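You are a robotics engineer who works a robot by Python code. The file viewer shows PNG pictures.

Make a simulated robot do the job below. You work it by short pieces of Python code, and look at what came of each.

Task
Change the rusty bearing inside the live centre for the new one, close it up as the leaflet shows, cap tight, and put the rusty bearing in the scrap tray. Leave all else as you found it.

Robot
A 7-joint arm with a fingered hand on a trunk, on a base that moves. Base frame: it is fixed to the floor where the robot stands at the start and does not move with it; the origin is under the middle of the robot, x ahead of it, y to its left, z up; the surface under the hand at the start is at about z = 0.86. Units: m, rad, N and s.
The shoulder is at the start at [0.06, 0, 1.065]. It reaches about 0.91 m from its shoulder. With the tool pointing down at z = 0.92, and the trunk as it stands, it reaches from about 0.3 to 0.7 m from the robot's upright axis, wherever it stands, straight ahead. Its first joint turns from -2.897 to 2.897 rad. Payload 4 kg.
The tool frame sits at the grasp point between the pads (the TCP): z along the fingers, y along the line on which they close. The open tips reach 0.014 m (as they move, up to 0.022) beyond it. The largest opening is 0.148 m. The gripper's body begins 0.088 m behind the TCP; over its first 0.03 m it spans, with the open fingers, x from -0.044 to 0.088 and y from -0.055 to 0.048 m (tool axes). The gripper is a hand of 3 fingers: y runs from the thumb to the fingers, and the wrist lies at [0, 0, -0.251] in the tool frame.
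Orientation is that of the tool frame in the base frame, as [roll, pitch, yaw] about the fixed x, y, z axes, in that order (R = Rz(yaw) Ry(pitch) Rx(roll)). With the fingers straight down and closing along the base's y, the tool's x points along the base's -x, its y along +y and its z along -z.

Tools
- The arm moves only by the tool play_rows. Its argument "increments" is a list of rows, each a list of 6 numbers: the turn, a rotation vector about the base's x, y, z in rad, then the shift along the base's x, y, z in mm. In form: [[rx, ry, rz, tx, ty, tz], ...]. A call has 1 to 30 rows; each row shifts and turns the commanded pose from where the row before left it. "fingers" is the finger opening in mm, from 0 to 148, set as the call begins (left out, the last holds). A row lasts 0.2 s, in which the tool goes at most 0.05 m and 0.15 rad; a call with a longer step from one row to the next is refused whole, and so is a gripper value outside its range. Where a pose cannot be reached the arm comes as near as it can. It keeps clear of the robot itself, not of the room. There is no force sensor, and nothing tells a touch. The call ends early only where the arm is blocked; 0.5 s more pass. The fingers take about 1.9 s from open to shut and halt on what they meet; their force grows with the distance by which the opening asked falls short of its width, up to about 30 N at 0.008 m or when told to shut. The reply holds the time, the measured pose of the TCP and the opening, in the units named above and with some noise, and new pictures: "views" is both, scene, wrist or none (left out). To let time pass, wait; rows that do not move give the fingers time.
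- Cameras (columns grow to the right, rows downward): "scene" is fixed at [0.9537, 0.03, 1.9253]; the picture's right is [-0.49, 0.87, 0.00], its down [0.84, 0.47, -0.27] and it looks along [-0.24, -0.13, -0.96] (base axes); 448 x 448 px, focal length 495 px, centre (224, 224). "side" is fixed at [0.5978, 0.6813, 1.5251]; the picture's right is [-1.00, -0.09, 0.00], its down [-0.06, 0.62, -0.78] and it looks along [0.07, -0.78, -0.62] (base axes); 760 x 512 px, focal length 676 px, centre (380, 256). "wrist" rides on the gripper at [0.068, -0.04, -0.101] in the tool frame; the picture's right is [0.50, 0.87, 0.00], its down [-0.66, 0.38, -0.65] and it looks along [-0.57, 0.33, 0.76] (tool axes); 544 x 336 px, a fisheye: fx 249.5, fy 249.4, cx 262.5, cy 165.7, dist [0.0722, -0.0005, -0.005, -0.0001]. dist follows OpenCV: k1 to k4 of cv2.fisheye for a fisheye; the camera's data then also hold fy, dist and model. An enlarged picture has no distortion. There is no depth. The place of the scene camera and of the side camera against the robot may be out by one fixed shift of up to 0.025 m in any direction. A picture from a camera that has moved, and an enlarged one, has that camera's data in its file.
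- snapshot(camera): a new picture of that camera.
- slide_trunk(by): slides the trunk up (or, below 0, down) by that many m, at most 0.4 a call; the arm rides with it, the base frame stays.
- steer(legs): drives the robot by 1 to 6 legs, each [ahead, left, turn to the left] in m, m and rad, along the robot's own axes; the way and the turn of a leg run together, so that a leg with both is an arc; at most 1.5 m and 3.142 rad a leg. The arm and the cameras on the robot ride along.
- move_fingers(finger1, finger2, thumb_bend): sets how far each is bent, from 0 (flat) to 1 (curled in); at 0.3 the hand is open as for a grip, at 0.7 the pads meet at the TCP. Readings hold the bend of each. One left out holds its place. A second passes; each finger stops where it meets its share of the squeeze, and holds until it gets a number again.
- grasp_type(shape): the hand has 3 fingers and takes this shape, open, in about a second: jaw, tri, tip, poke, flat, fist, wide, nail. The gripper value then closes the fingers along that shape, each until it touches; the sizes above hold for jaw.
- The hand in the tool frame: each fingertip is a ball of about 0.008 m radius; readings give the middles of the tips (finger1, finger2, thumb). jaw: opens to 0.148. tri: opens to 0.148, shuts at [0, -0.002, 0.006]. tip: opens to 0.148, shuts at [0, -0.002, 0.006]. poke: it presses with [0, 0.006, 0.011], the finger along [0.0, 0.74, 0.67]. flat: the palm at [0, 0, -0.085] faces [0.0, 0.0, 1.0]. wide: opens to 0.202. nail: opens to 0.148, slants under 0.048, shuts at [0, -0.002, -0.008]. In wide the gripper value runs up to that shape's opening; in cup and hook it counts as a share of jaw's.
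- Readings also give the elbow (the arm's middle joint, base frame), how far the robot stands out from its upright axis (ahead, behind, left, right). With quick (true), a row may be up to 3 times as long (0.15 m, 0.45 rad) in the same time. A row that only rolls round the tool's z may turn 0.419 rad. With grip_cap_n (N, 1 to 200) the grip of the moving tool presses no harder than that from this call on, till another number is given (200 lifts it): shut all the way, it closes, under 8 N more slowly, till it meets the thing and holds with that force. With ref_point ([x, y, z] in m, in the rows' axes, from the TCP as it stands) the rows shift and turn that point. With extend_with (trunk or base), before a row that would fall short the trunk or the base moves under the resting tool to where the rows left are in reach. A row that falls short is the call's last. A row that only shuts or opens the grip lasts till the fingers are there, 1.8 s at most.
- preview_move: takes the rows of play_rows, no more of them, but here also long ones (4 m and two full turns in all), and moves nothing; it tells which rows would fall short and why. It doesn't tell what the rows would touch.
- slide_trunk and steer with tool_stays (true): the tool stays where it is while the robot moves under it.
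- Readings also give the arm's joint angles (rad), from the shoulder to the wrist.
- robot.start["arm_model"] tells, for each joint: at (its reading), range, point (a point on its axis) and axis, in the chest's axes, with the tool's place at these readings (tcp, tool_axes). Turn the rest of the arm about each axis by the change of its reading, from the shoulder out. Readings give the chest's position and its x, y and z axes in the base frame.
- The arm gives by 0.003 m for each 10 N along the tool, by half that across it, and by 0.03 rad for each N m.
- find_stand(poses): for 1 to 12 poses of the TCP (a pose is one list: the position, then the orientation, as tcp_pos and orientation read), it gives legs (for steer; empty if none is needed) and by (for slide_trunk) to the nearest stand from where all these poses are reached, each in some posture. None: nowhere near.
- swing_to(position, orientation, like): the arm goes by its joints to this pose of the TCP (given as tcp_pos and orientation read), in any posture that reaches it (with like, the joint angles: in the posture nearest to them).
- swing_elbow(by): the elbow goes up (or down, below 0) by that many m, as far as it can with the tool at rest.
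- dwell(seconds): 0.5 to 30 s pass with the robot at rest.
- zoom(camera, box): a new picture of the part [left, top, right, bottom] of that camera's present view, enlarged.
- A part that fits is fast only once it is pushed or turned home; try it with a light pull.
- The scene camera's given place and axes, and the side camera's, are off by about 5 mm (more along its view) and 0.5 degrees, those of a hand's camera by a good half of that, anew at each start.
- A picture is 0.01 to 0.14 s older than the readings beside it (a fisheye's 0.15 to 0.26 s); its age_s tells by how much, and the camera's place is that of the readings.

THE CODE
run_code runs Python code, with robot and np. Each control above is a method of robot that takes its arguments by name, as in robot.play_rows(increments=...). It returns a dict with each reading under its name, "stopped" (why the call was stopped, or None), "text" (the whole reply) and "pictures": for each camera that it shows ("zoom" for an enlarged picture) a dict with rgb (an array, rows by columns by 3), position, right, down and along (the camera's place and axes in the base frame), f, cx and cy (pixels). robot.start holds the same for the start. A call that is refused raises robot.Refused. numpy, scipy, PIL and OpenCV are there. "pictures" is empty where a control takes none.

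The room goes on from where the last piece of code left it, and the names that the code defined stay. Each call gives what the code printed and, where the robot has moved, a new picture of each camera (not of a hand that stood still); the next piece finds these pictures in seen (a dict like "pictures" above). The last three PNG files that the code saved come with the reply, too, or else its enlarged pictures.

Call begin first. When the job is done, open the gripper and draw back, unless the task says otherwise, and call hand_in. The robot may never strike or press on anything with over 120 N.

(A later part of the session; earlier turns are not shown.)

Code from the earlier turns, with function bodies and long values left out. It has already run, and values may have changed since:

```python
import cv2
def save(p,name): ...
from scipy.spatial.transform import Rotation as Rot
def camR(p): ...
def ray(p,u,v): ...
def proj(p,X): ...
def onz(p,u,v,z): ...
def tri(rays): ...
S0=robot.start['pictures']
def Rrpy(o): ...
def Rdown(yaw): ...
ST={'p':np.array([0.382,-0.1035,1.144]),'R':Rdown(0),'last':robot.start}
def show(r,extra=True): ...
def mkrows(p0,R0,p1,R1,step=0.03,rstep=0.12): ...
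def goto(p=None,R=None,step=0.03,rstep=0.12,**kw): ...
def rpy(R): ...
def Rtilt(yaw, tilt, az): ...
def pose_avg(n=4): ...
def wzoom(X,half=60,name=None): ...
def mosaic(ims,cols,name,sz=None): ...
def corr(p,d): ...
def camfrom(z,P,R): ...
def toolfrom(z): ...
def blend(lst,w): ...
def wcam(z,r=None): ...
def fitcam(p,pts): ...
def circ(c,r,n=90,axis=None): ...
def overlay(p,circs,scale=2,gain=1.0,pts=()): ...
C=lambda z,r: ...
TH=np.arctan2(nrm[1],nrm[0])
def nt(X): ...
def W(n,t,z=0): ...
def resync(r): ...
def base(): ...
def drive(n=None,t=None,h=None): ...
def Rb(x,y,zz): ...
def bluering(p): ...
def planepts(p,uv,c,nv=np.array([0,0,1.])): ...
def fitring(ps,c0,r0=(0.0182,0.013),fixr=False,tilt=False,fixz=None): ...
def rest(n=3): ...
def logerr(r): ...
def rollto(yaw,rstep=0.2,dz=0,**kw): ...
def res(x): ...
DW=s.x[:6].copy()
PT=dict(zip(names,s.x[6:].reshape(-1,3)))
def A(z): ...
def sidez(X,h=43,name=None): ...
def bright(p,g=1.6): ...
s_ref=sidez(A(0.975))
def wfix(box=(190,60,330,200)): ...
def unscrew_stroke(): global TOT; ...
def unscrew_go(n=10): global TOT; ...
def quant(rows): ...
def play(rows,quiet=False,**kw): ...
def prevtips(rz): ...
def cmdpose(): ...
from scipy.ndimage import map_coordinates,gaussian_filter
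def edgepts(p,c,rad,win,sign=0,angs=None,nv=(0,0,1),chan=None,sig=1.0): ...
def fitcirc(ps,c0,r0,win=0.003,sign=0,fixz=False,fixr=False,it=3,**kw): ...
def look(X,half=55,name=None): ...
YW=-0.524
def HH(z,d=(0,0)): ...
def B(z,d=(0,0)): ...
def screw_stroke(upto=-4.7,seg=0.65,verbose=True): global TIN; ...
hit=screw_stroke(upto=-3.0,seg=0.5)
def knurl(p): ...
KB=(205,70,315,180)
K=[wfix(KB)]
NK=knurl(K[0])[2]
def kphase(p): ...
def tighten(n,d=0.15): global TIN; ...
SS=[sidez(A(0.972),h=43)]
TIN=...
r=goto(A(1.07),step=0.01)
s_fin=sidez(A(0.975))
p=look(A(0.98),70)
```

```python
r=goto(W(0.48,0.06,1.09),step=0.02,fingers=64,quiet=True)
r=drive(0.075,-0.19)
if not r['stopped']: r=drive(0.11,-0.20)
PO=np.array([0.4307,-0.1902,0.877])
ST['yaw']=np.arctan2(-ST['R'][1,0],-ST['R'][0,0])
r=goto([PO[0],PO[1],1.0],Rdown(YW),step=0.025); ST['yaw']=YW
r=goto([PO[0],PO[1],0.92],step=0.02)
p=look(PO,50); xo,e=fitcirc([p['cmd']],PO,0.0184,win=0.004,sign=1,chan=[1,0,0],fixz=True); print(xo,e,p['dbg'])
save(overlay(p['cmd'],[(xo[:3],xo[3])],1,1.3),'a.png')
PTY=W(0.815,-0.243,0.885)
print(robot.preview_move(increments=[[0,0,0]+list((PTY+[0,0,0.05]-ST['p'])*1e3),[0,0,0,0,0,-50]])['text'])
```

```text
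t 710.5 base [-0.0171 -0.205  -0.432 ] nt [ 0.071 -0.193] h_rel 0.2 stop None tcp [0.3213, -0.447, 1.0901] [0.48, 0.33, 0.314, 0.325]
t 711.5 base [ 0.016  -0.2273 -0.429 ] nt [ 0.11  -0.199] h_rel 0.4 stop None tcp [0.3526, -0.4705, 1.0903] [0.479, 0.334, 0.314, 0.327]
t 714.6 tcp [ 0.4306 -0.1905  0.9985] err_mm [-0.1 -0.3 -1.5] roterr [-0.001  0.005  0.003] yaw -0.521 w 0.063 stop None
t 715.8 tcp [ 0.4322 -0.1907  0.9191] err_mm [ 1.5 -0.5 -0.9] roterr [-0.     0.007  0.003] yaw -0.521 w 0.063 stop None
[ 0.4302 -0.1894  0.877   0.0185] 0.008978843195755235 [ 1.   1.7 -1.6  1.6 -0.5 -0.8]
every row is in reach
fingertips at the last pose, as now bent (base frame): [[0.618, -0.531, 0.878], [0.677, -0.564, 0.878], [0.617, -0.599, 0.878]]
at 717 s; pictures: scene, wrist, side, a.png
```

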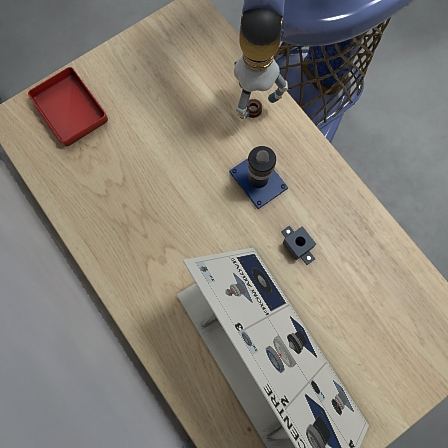

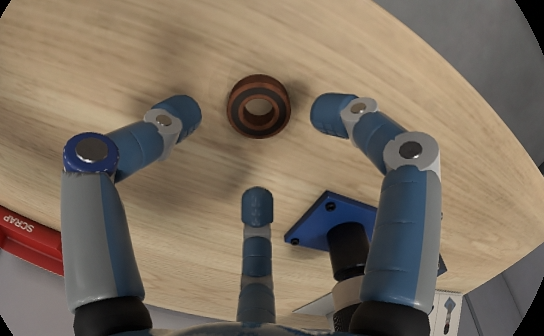

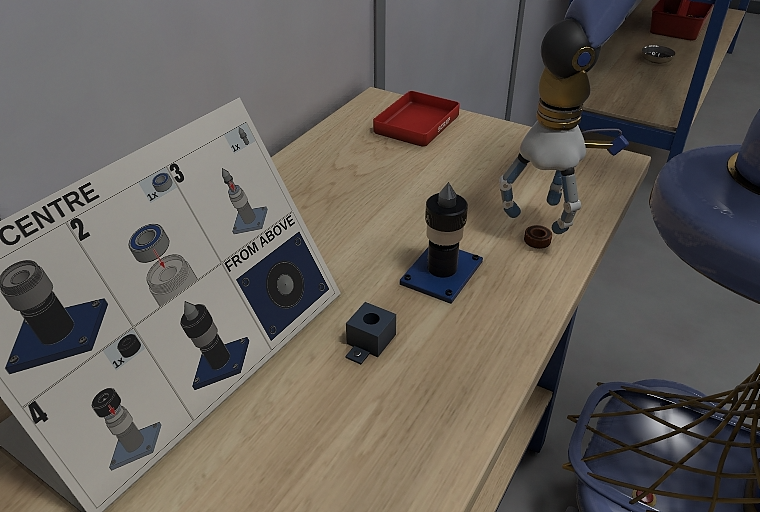

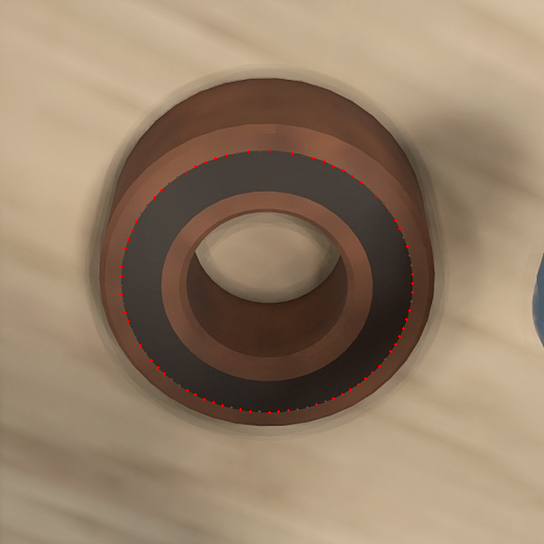

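```python
r=goto([xo[0],xo[1],0.89],step=0.01,quiet=True); r=goto([xo[0],xo[1],0.880],step=0.003)
r=play([[0]*6]*2,fingers=0,grip_cap_n=15)
r=goto(ST['p']+[0,0,0.012],step=0.004,quiet=True); r=goto([xo[0],xo[1],0.95],step=0.02,quiet=True)
r=goto(W(0.60,-0.20,0.95),Rdown(TH),step=0.025,quiet=True); ST['yaw']=TH
r=goto(W(0.70,-0.243,0.95),step=0.02); r=rest()
pw=wcam(robot.zoom(camera='wrist',box=[110,20,410,320])['pictures']['zoom'],r); ps=sidez(W(0.82,-0.243,0.88),h=50)
def rect(n0,n1,t0,t1,z):
    s=np.linspace(0,1,25); c=[W(n0,t0,z),W(n1,t0,z),W(n1,t1,z),W(n0,t1,z),W(n0,t0,z)]
    return np.vstack([np.outer(1-s,c[i])+np.outer(s,c[i+1]) for i in range(4)])
R_=rect(0.758,0.878,-0.326,-0.158,0.888)
save(overlay(pw,[R_],2,1.2),'a.png'); save(overlay(ps,[R_],1,1.4),'b.png')
```

```text
t 719.0 tcp [ 0.4311 -0.1908  0.8796] err_mm [ 0.9 -1.4 -0.4] roterr [-0.001  0.005  0.003] yaw -0.521 w 0.063 stop None
t 720.7 tcp [ 0.4309 -0.1906  0.8796] err_mm [ 0.7 -1.2 -0.4] roterr [-0.001  0.005  0.003] yaw -0.521 w 0.0372 stop None
t 726.8 tcp [ 0.5328 -0.5177  0.9495] err_mm [ 0.6 -2.1 -0.5] roterr [0.001 0.001 0.003] yaw -0.433 w 0.0374 stop None
at 727 s; pictures: scene, wrist, side, a.png, b.png
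```

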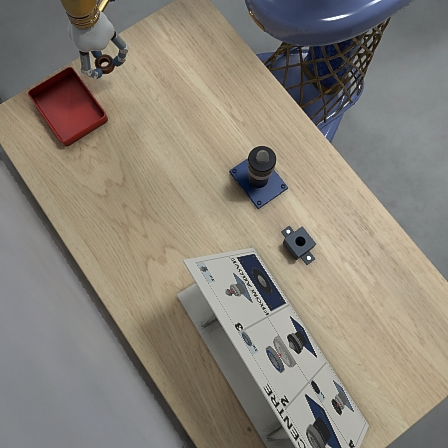

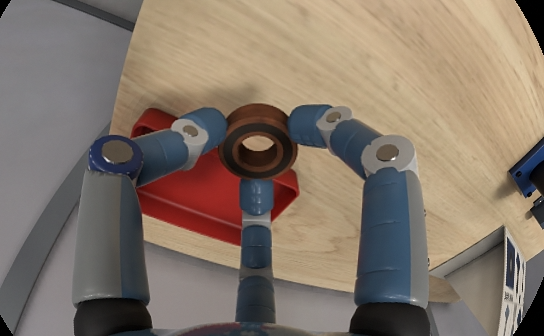

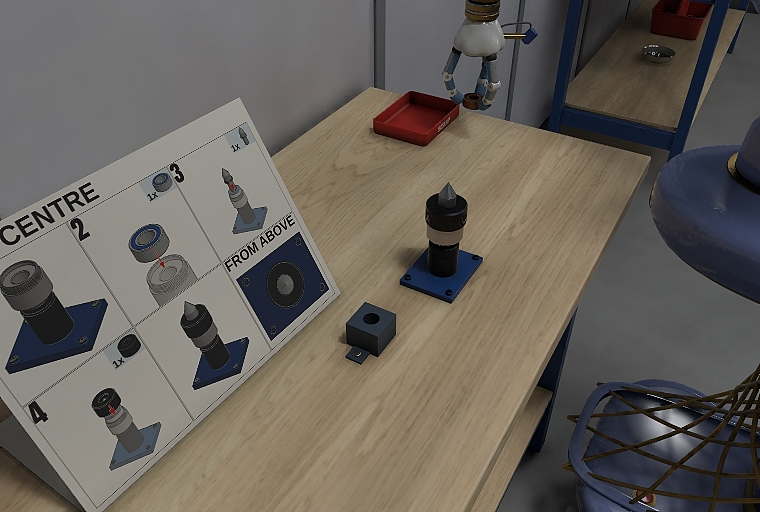

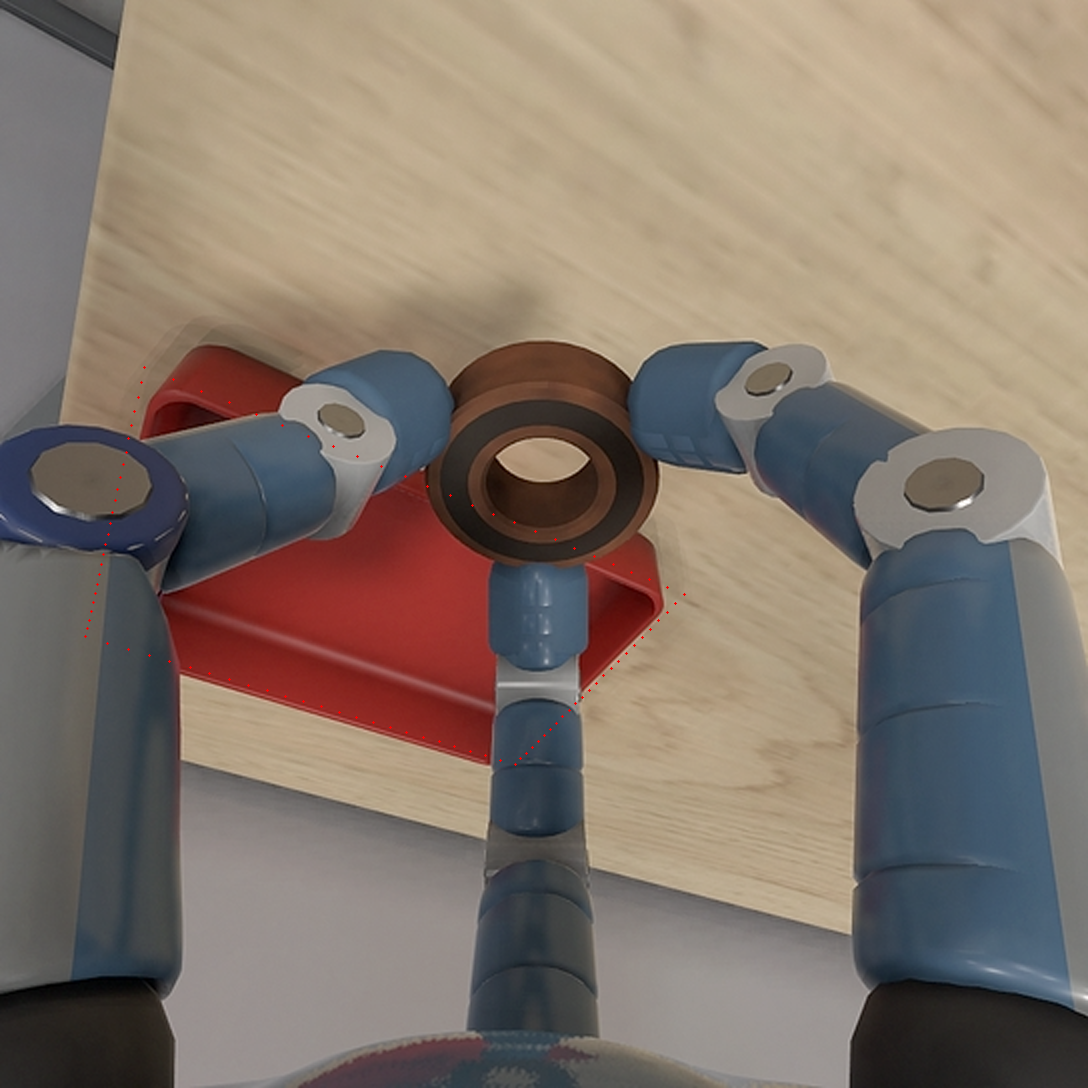

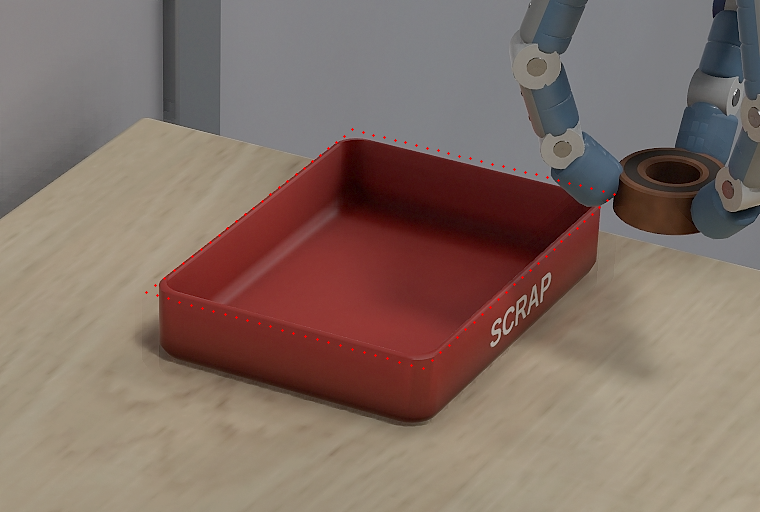

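```python
r=goto(W(0.818,-0.238,0.94),step=0.02); r=goto(W(0.818,-0.238,0.895),step=0.01); rest(); s1=sidez(W(0.82,-0.243,0.88),h=50)
r=goto(W(0.818,-0.238,0.882),step=0.002); r=rest(); show(r); s2=sidez(W(0.82,-0.243,0.88),h=50)
mosaic([bright(s1,1.4),bright(s2,1.4)],2,'b.png')
```

```text
t 729.1 tcp [ 0.6418 -0.5618  0.9399] err_mm [ 0.5 -0.9 -0.1] roterr [0.001 0.001 0.003] yaw -0.433 w 0.0374 stop None
t 730.4 tcp [ 0.6434 -0.5612  0.8937] err_mm [ 2.1 -0.3 -1.3] roterr [0.001 0.001 0.005] yaw -0.431 w 0.0374 stop None
t 732.7 tcp [ 0.6434 -0.5625  0.8834] err_mm [ 2.1 -1.6  1.4] roterr [-0.    -0.002  0.003] yaw -0.433 w 0.0374 stop None
t 733.3 tcp [ 0.6433 -0.5624  0.8834] err_mm [ 2.  -1.5  1.4] roterr [-0.001 -0.003  0.004] yaw -0.432 w 0.0374 stop None
   q [0.136, 1.265, 0.227, 0.63, -0.227, 1.26, -1.567]
at 733 s; pictures: scene, wrist, side, b.png
```

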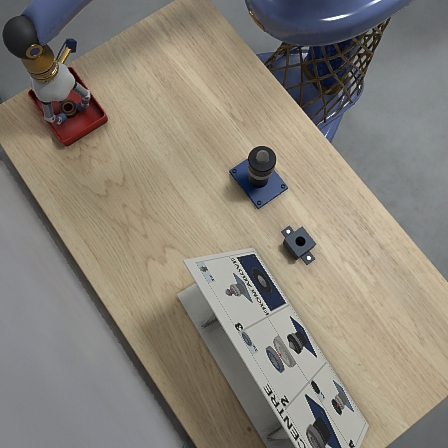

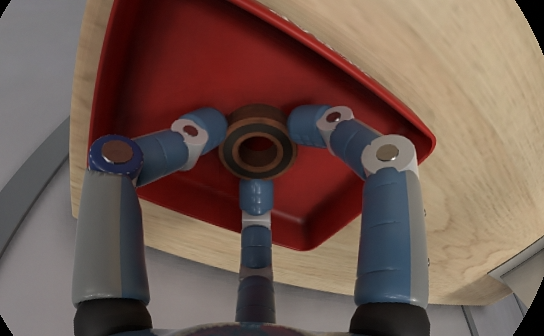

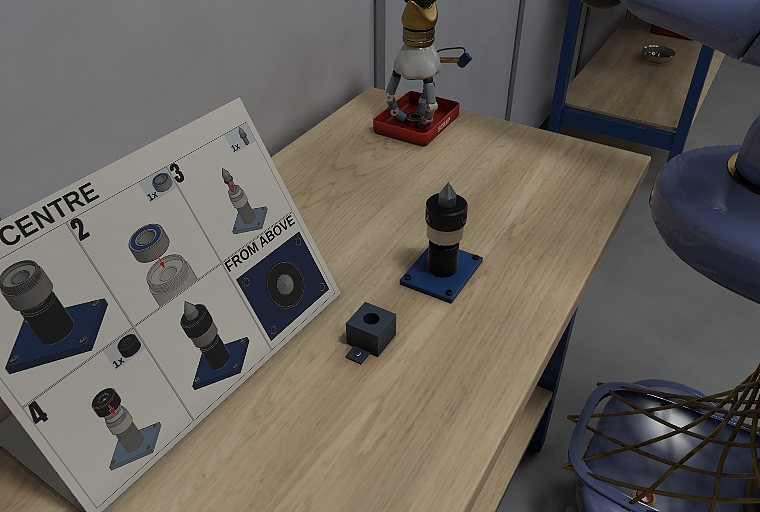

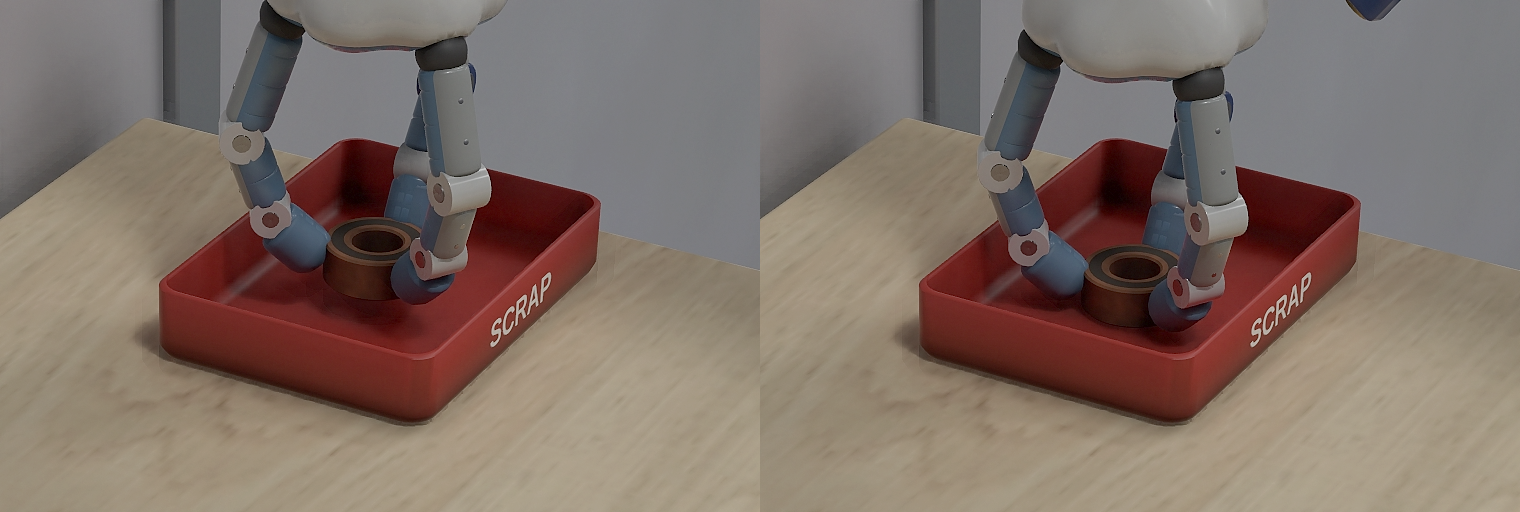

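```python
r=play([[0]*6]*2,fingers=52); r=goto(ST['p']+[0,0,0.06],step=0.008)
r=goto(W(0.70,-0.22,1.02),step=0.025,quiet=True); r=goto(W(0.50,-0.20,1.14),step=0.025,fingers=148)
r=drive(0.0,-0.20)
r=robot.dwell(seconds=2.0)
s1=sidez(W(0.82,-0.243,0.88),h=50); s2=sidez(A(0.975)); mosaic([bright(s1,1.4),bright(s2,1.4)],2,'b.png')
now=robot.snapshot(camera='scene')['pictures']['scene']; mosaic([S0['scene'],now],2,'a.png')
print(np.abs(s2['rgb'].astype(int)-s_fin['rgb'].astype(int))[90:480,260:515].mean())
```

```text
t 734.7 tcp [ 0.6427 -0.562   0.8806] err_mm [ 1.4 -1.1 -1.4] roterr [-0.001 -0.003  0.004] yaw -0.432 w 0.0519 stop None
t 736.7 tcp [ 0.6423 -0.5617  0.942 ] err_mm [ 1.  -0.8 -0. ] roterr [-0.001 -0.003  0.004] yaw -0.432 w 0.0519 stop None
t 740.8 tcp [ 0.37   -0.3924  1.1388] err_mm [ 1.  -0.1 -1.2] roterr [-0.002 -0.003  0.001] yaw -0.435 w 0.147 stop None
t 742.2 base [-0.085 -0.174 -0.431] nt [-0.004 -0.194] h_rel 0.3 stop None tcp [0.2677, -0.3458, 1.1396] [0.473, 0.337, 0.314, 0.327]
4.685647729177141
at 744 s; pictures: scene, wrist, side, b.png, a.png
```

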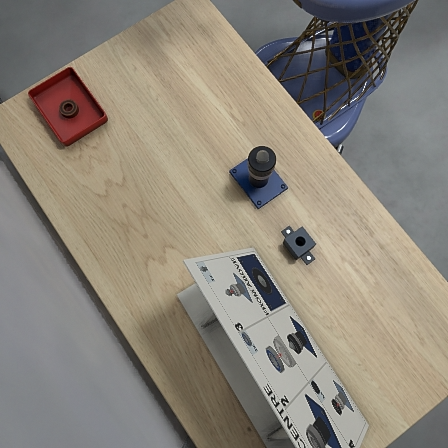

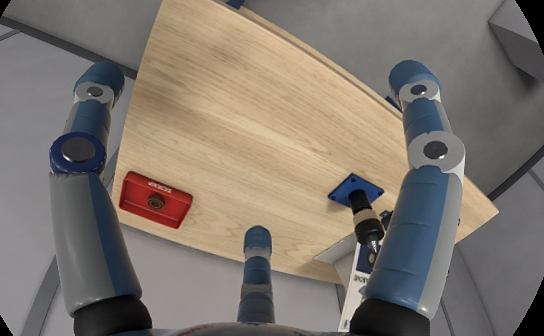

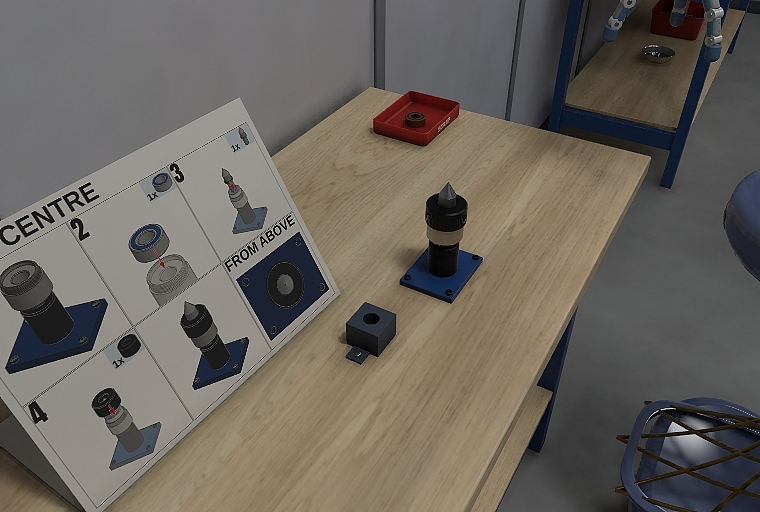

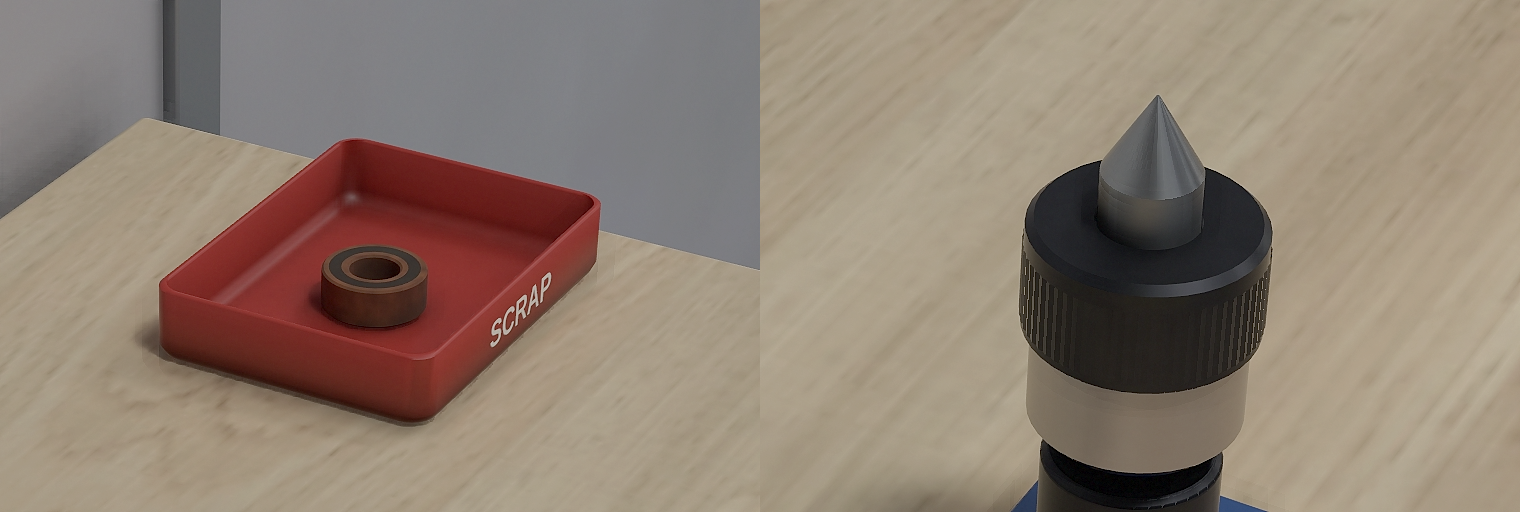

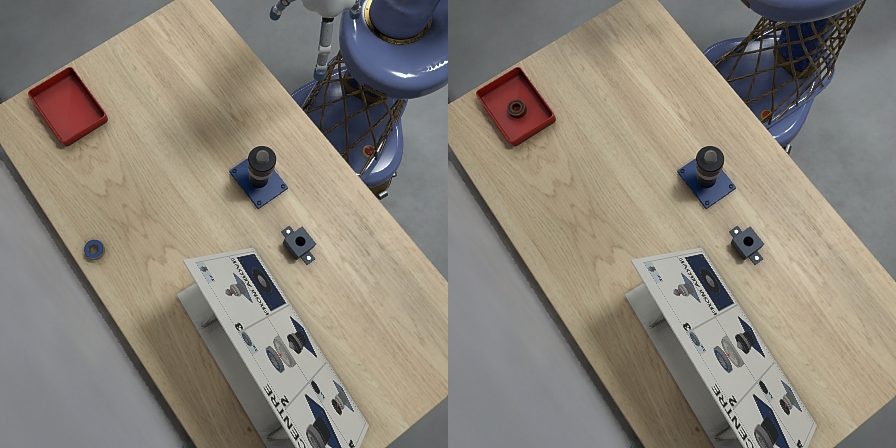

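Request:
hand_in()

```text
Handed in.
```

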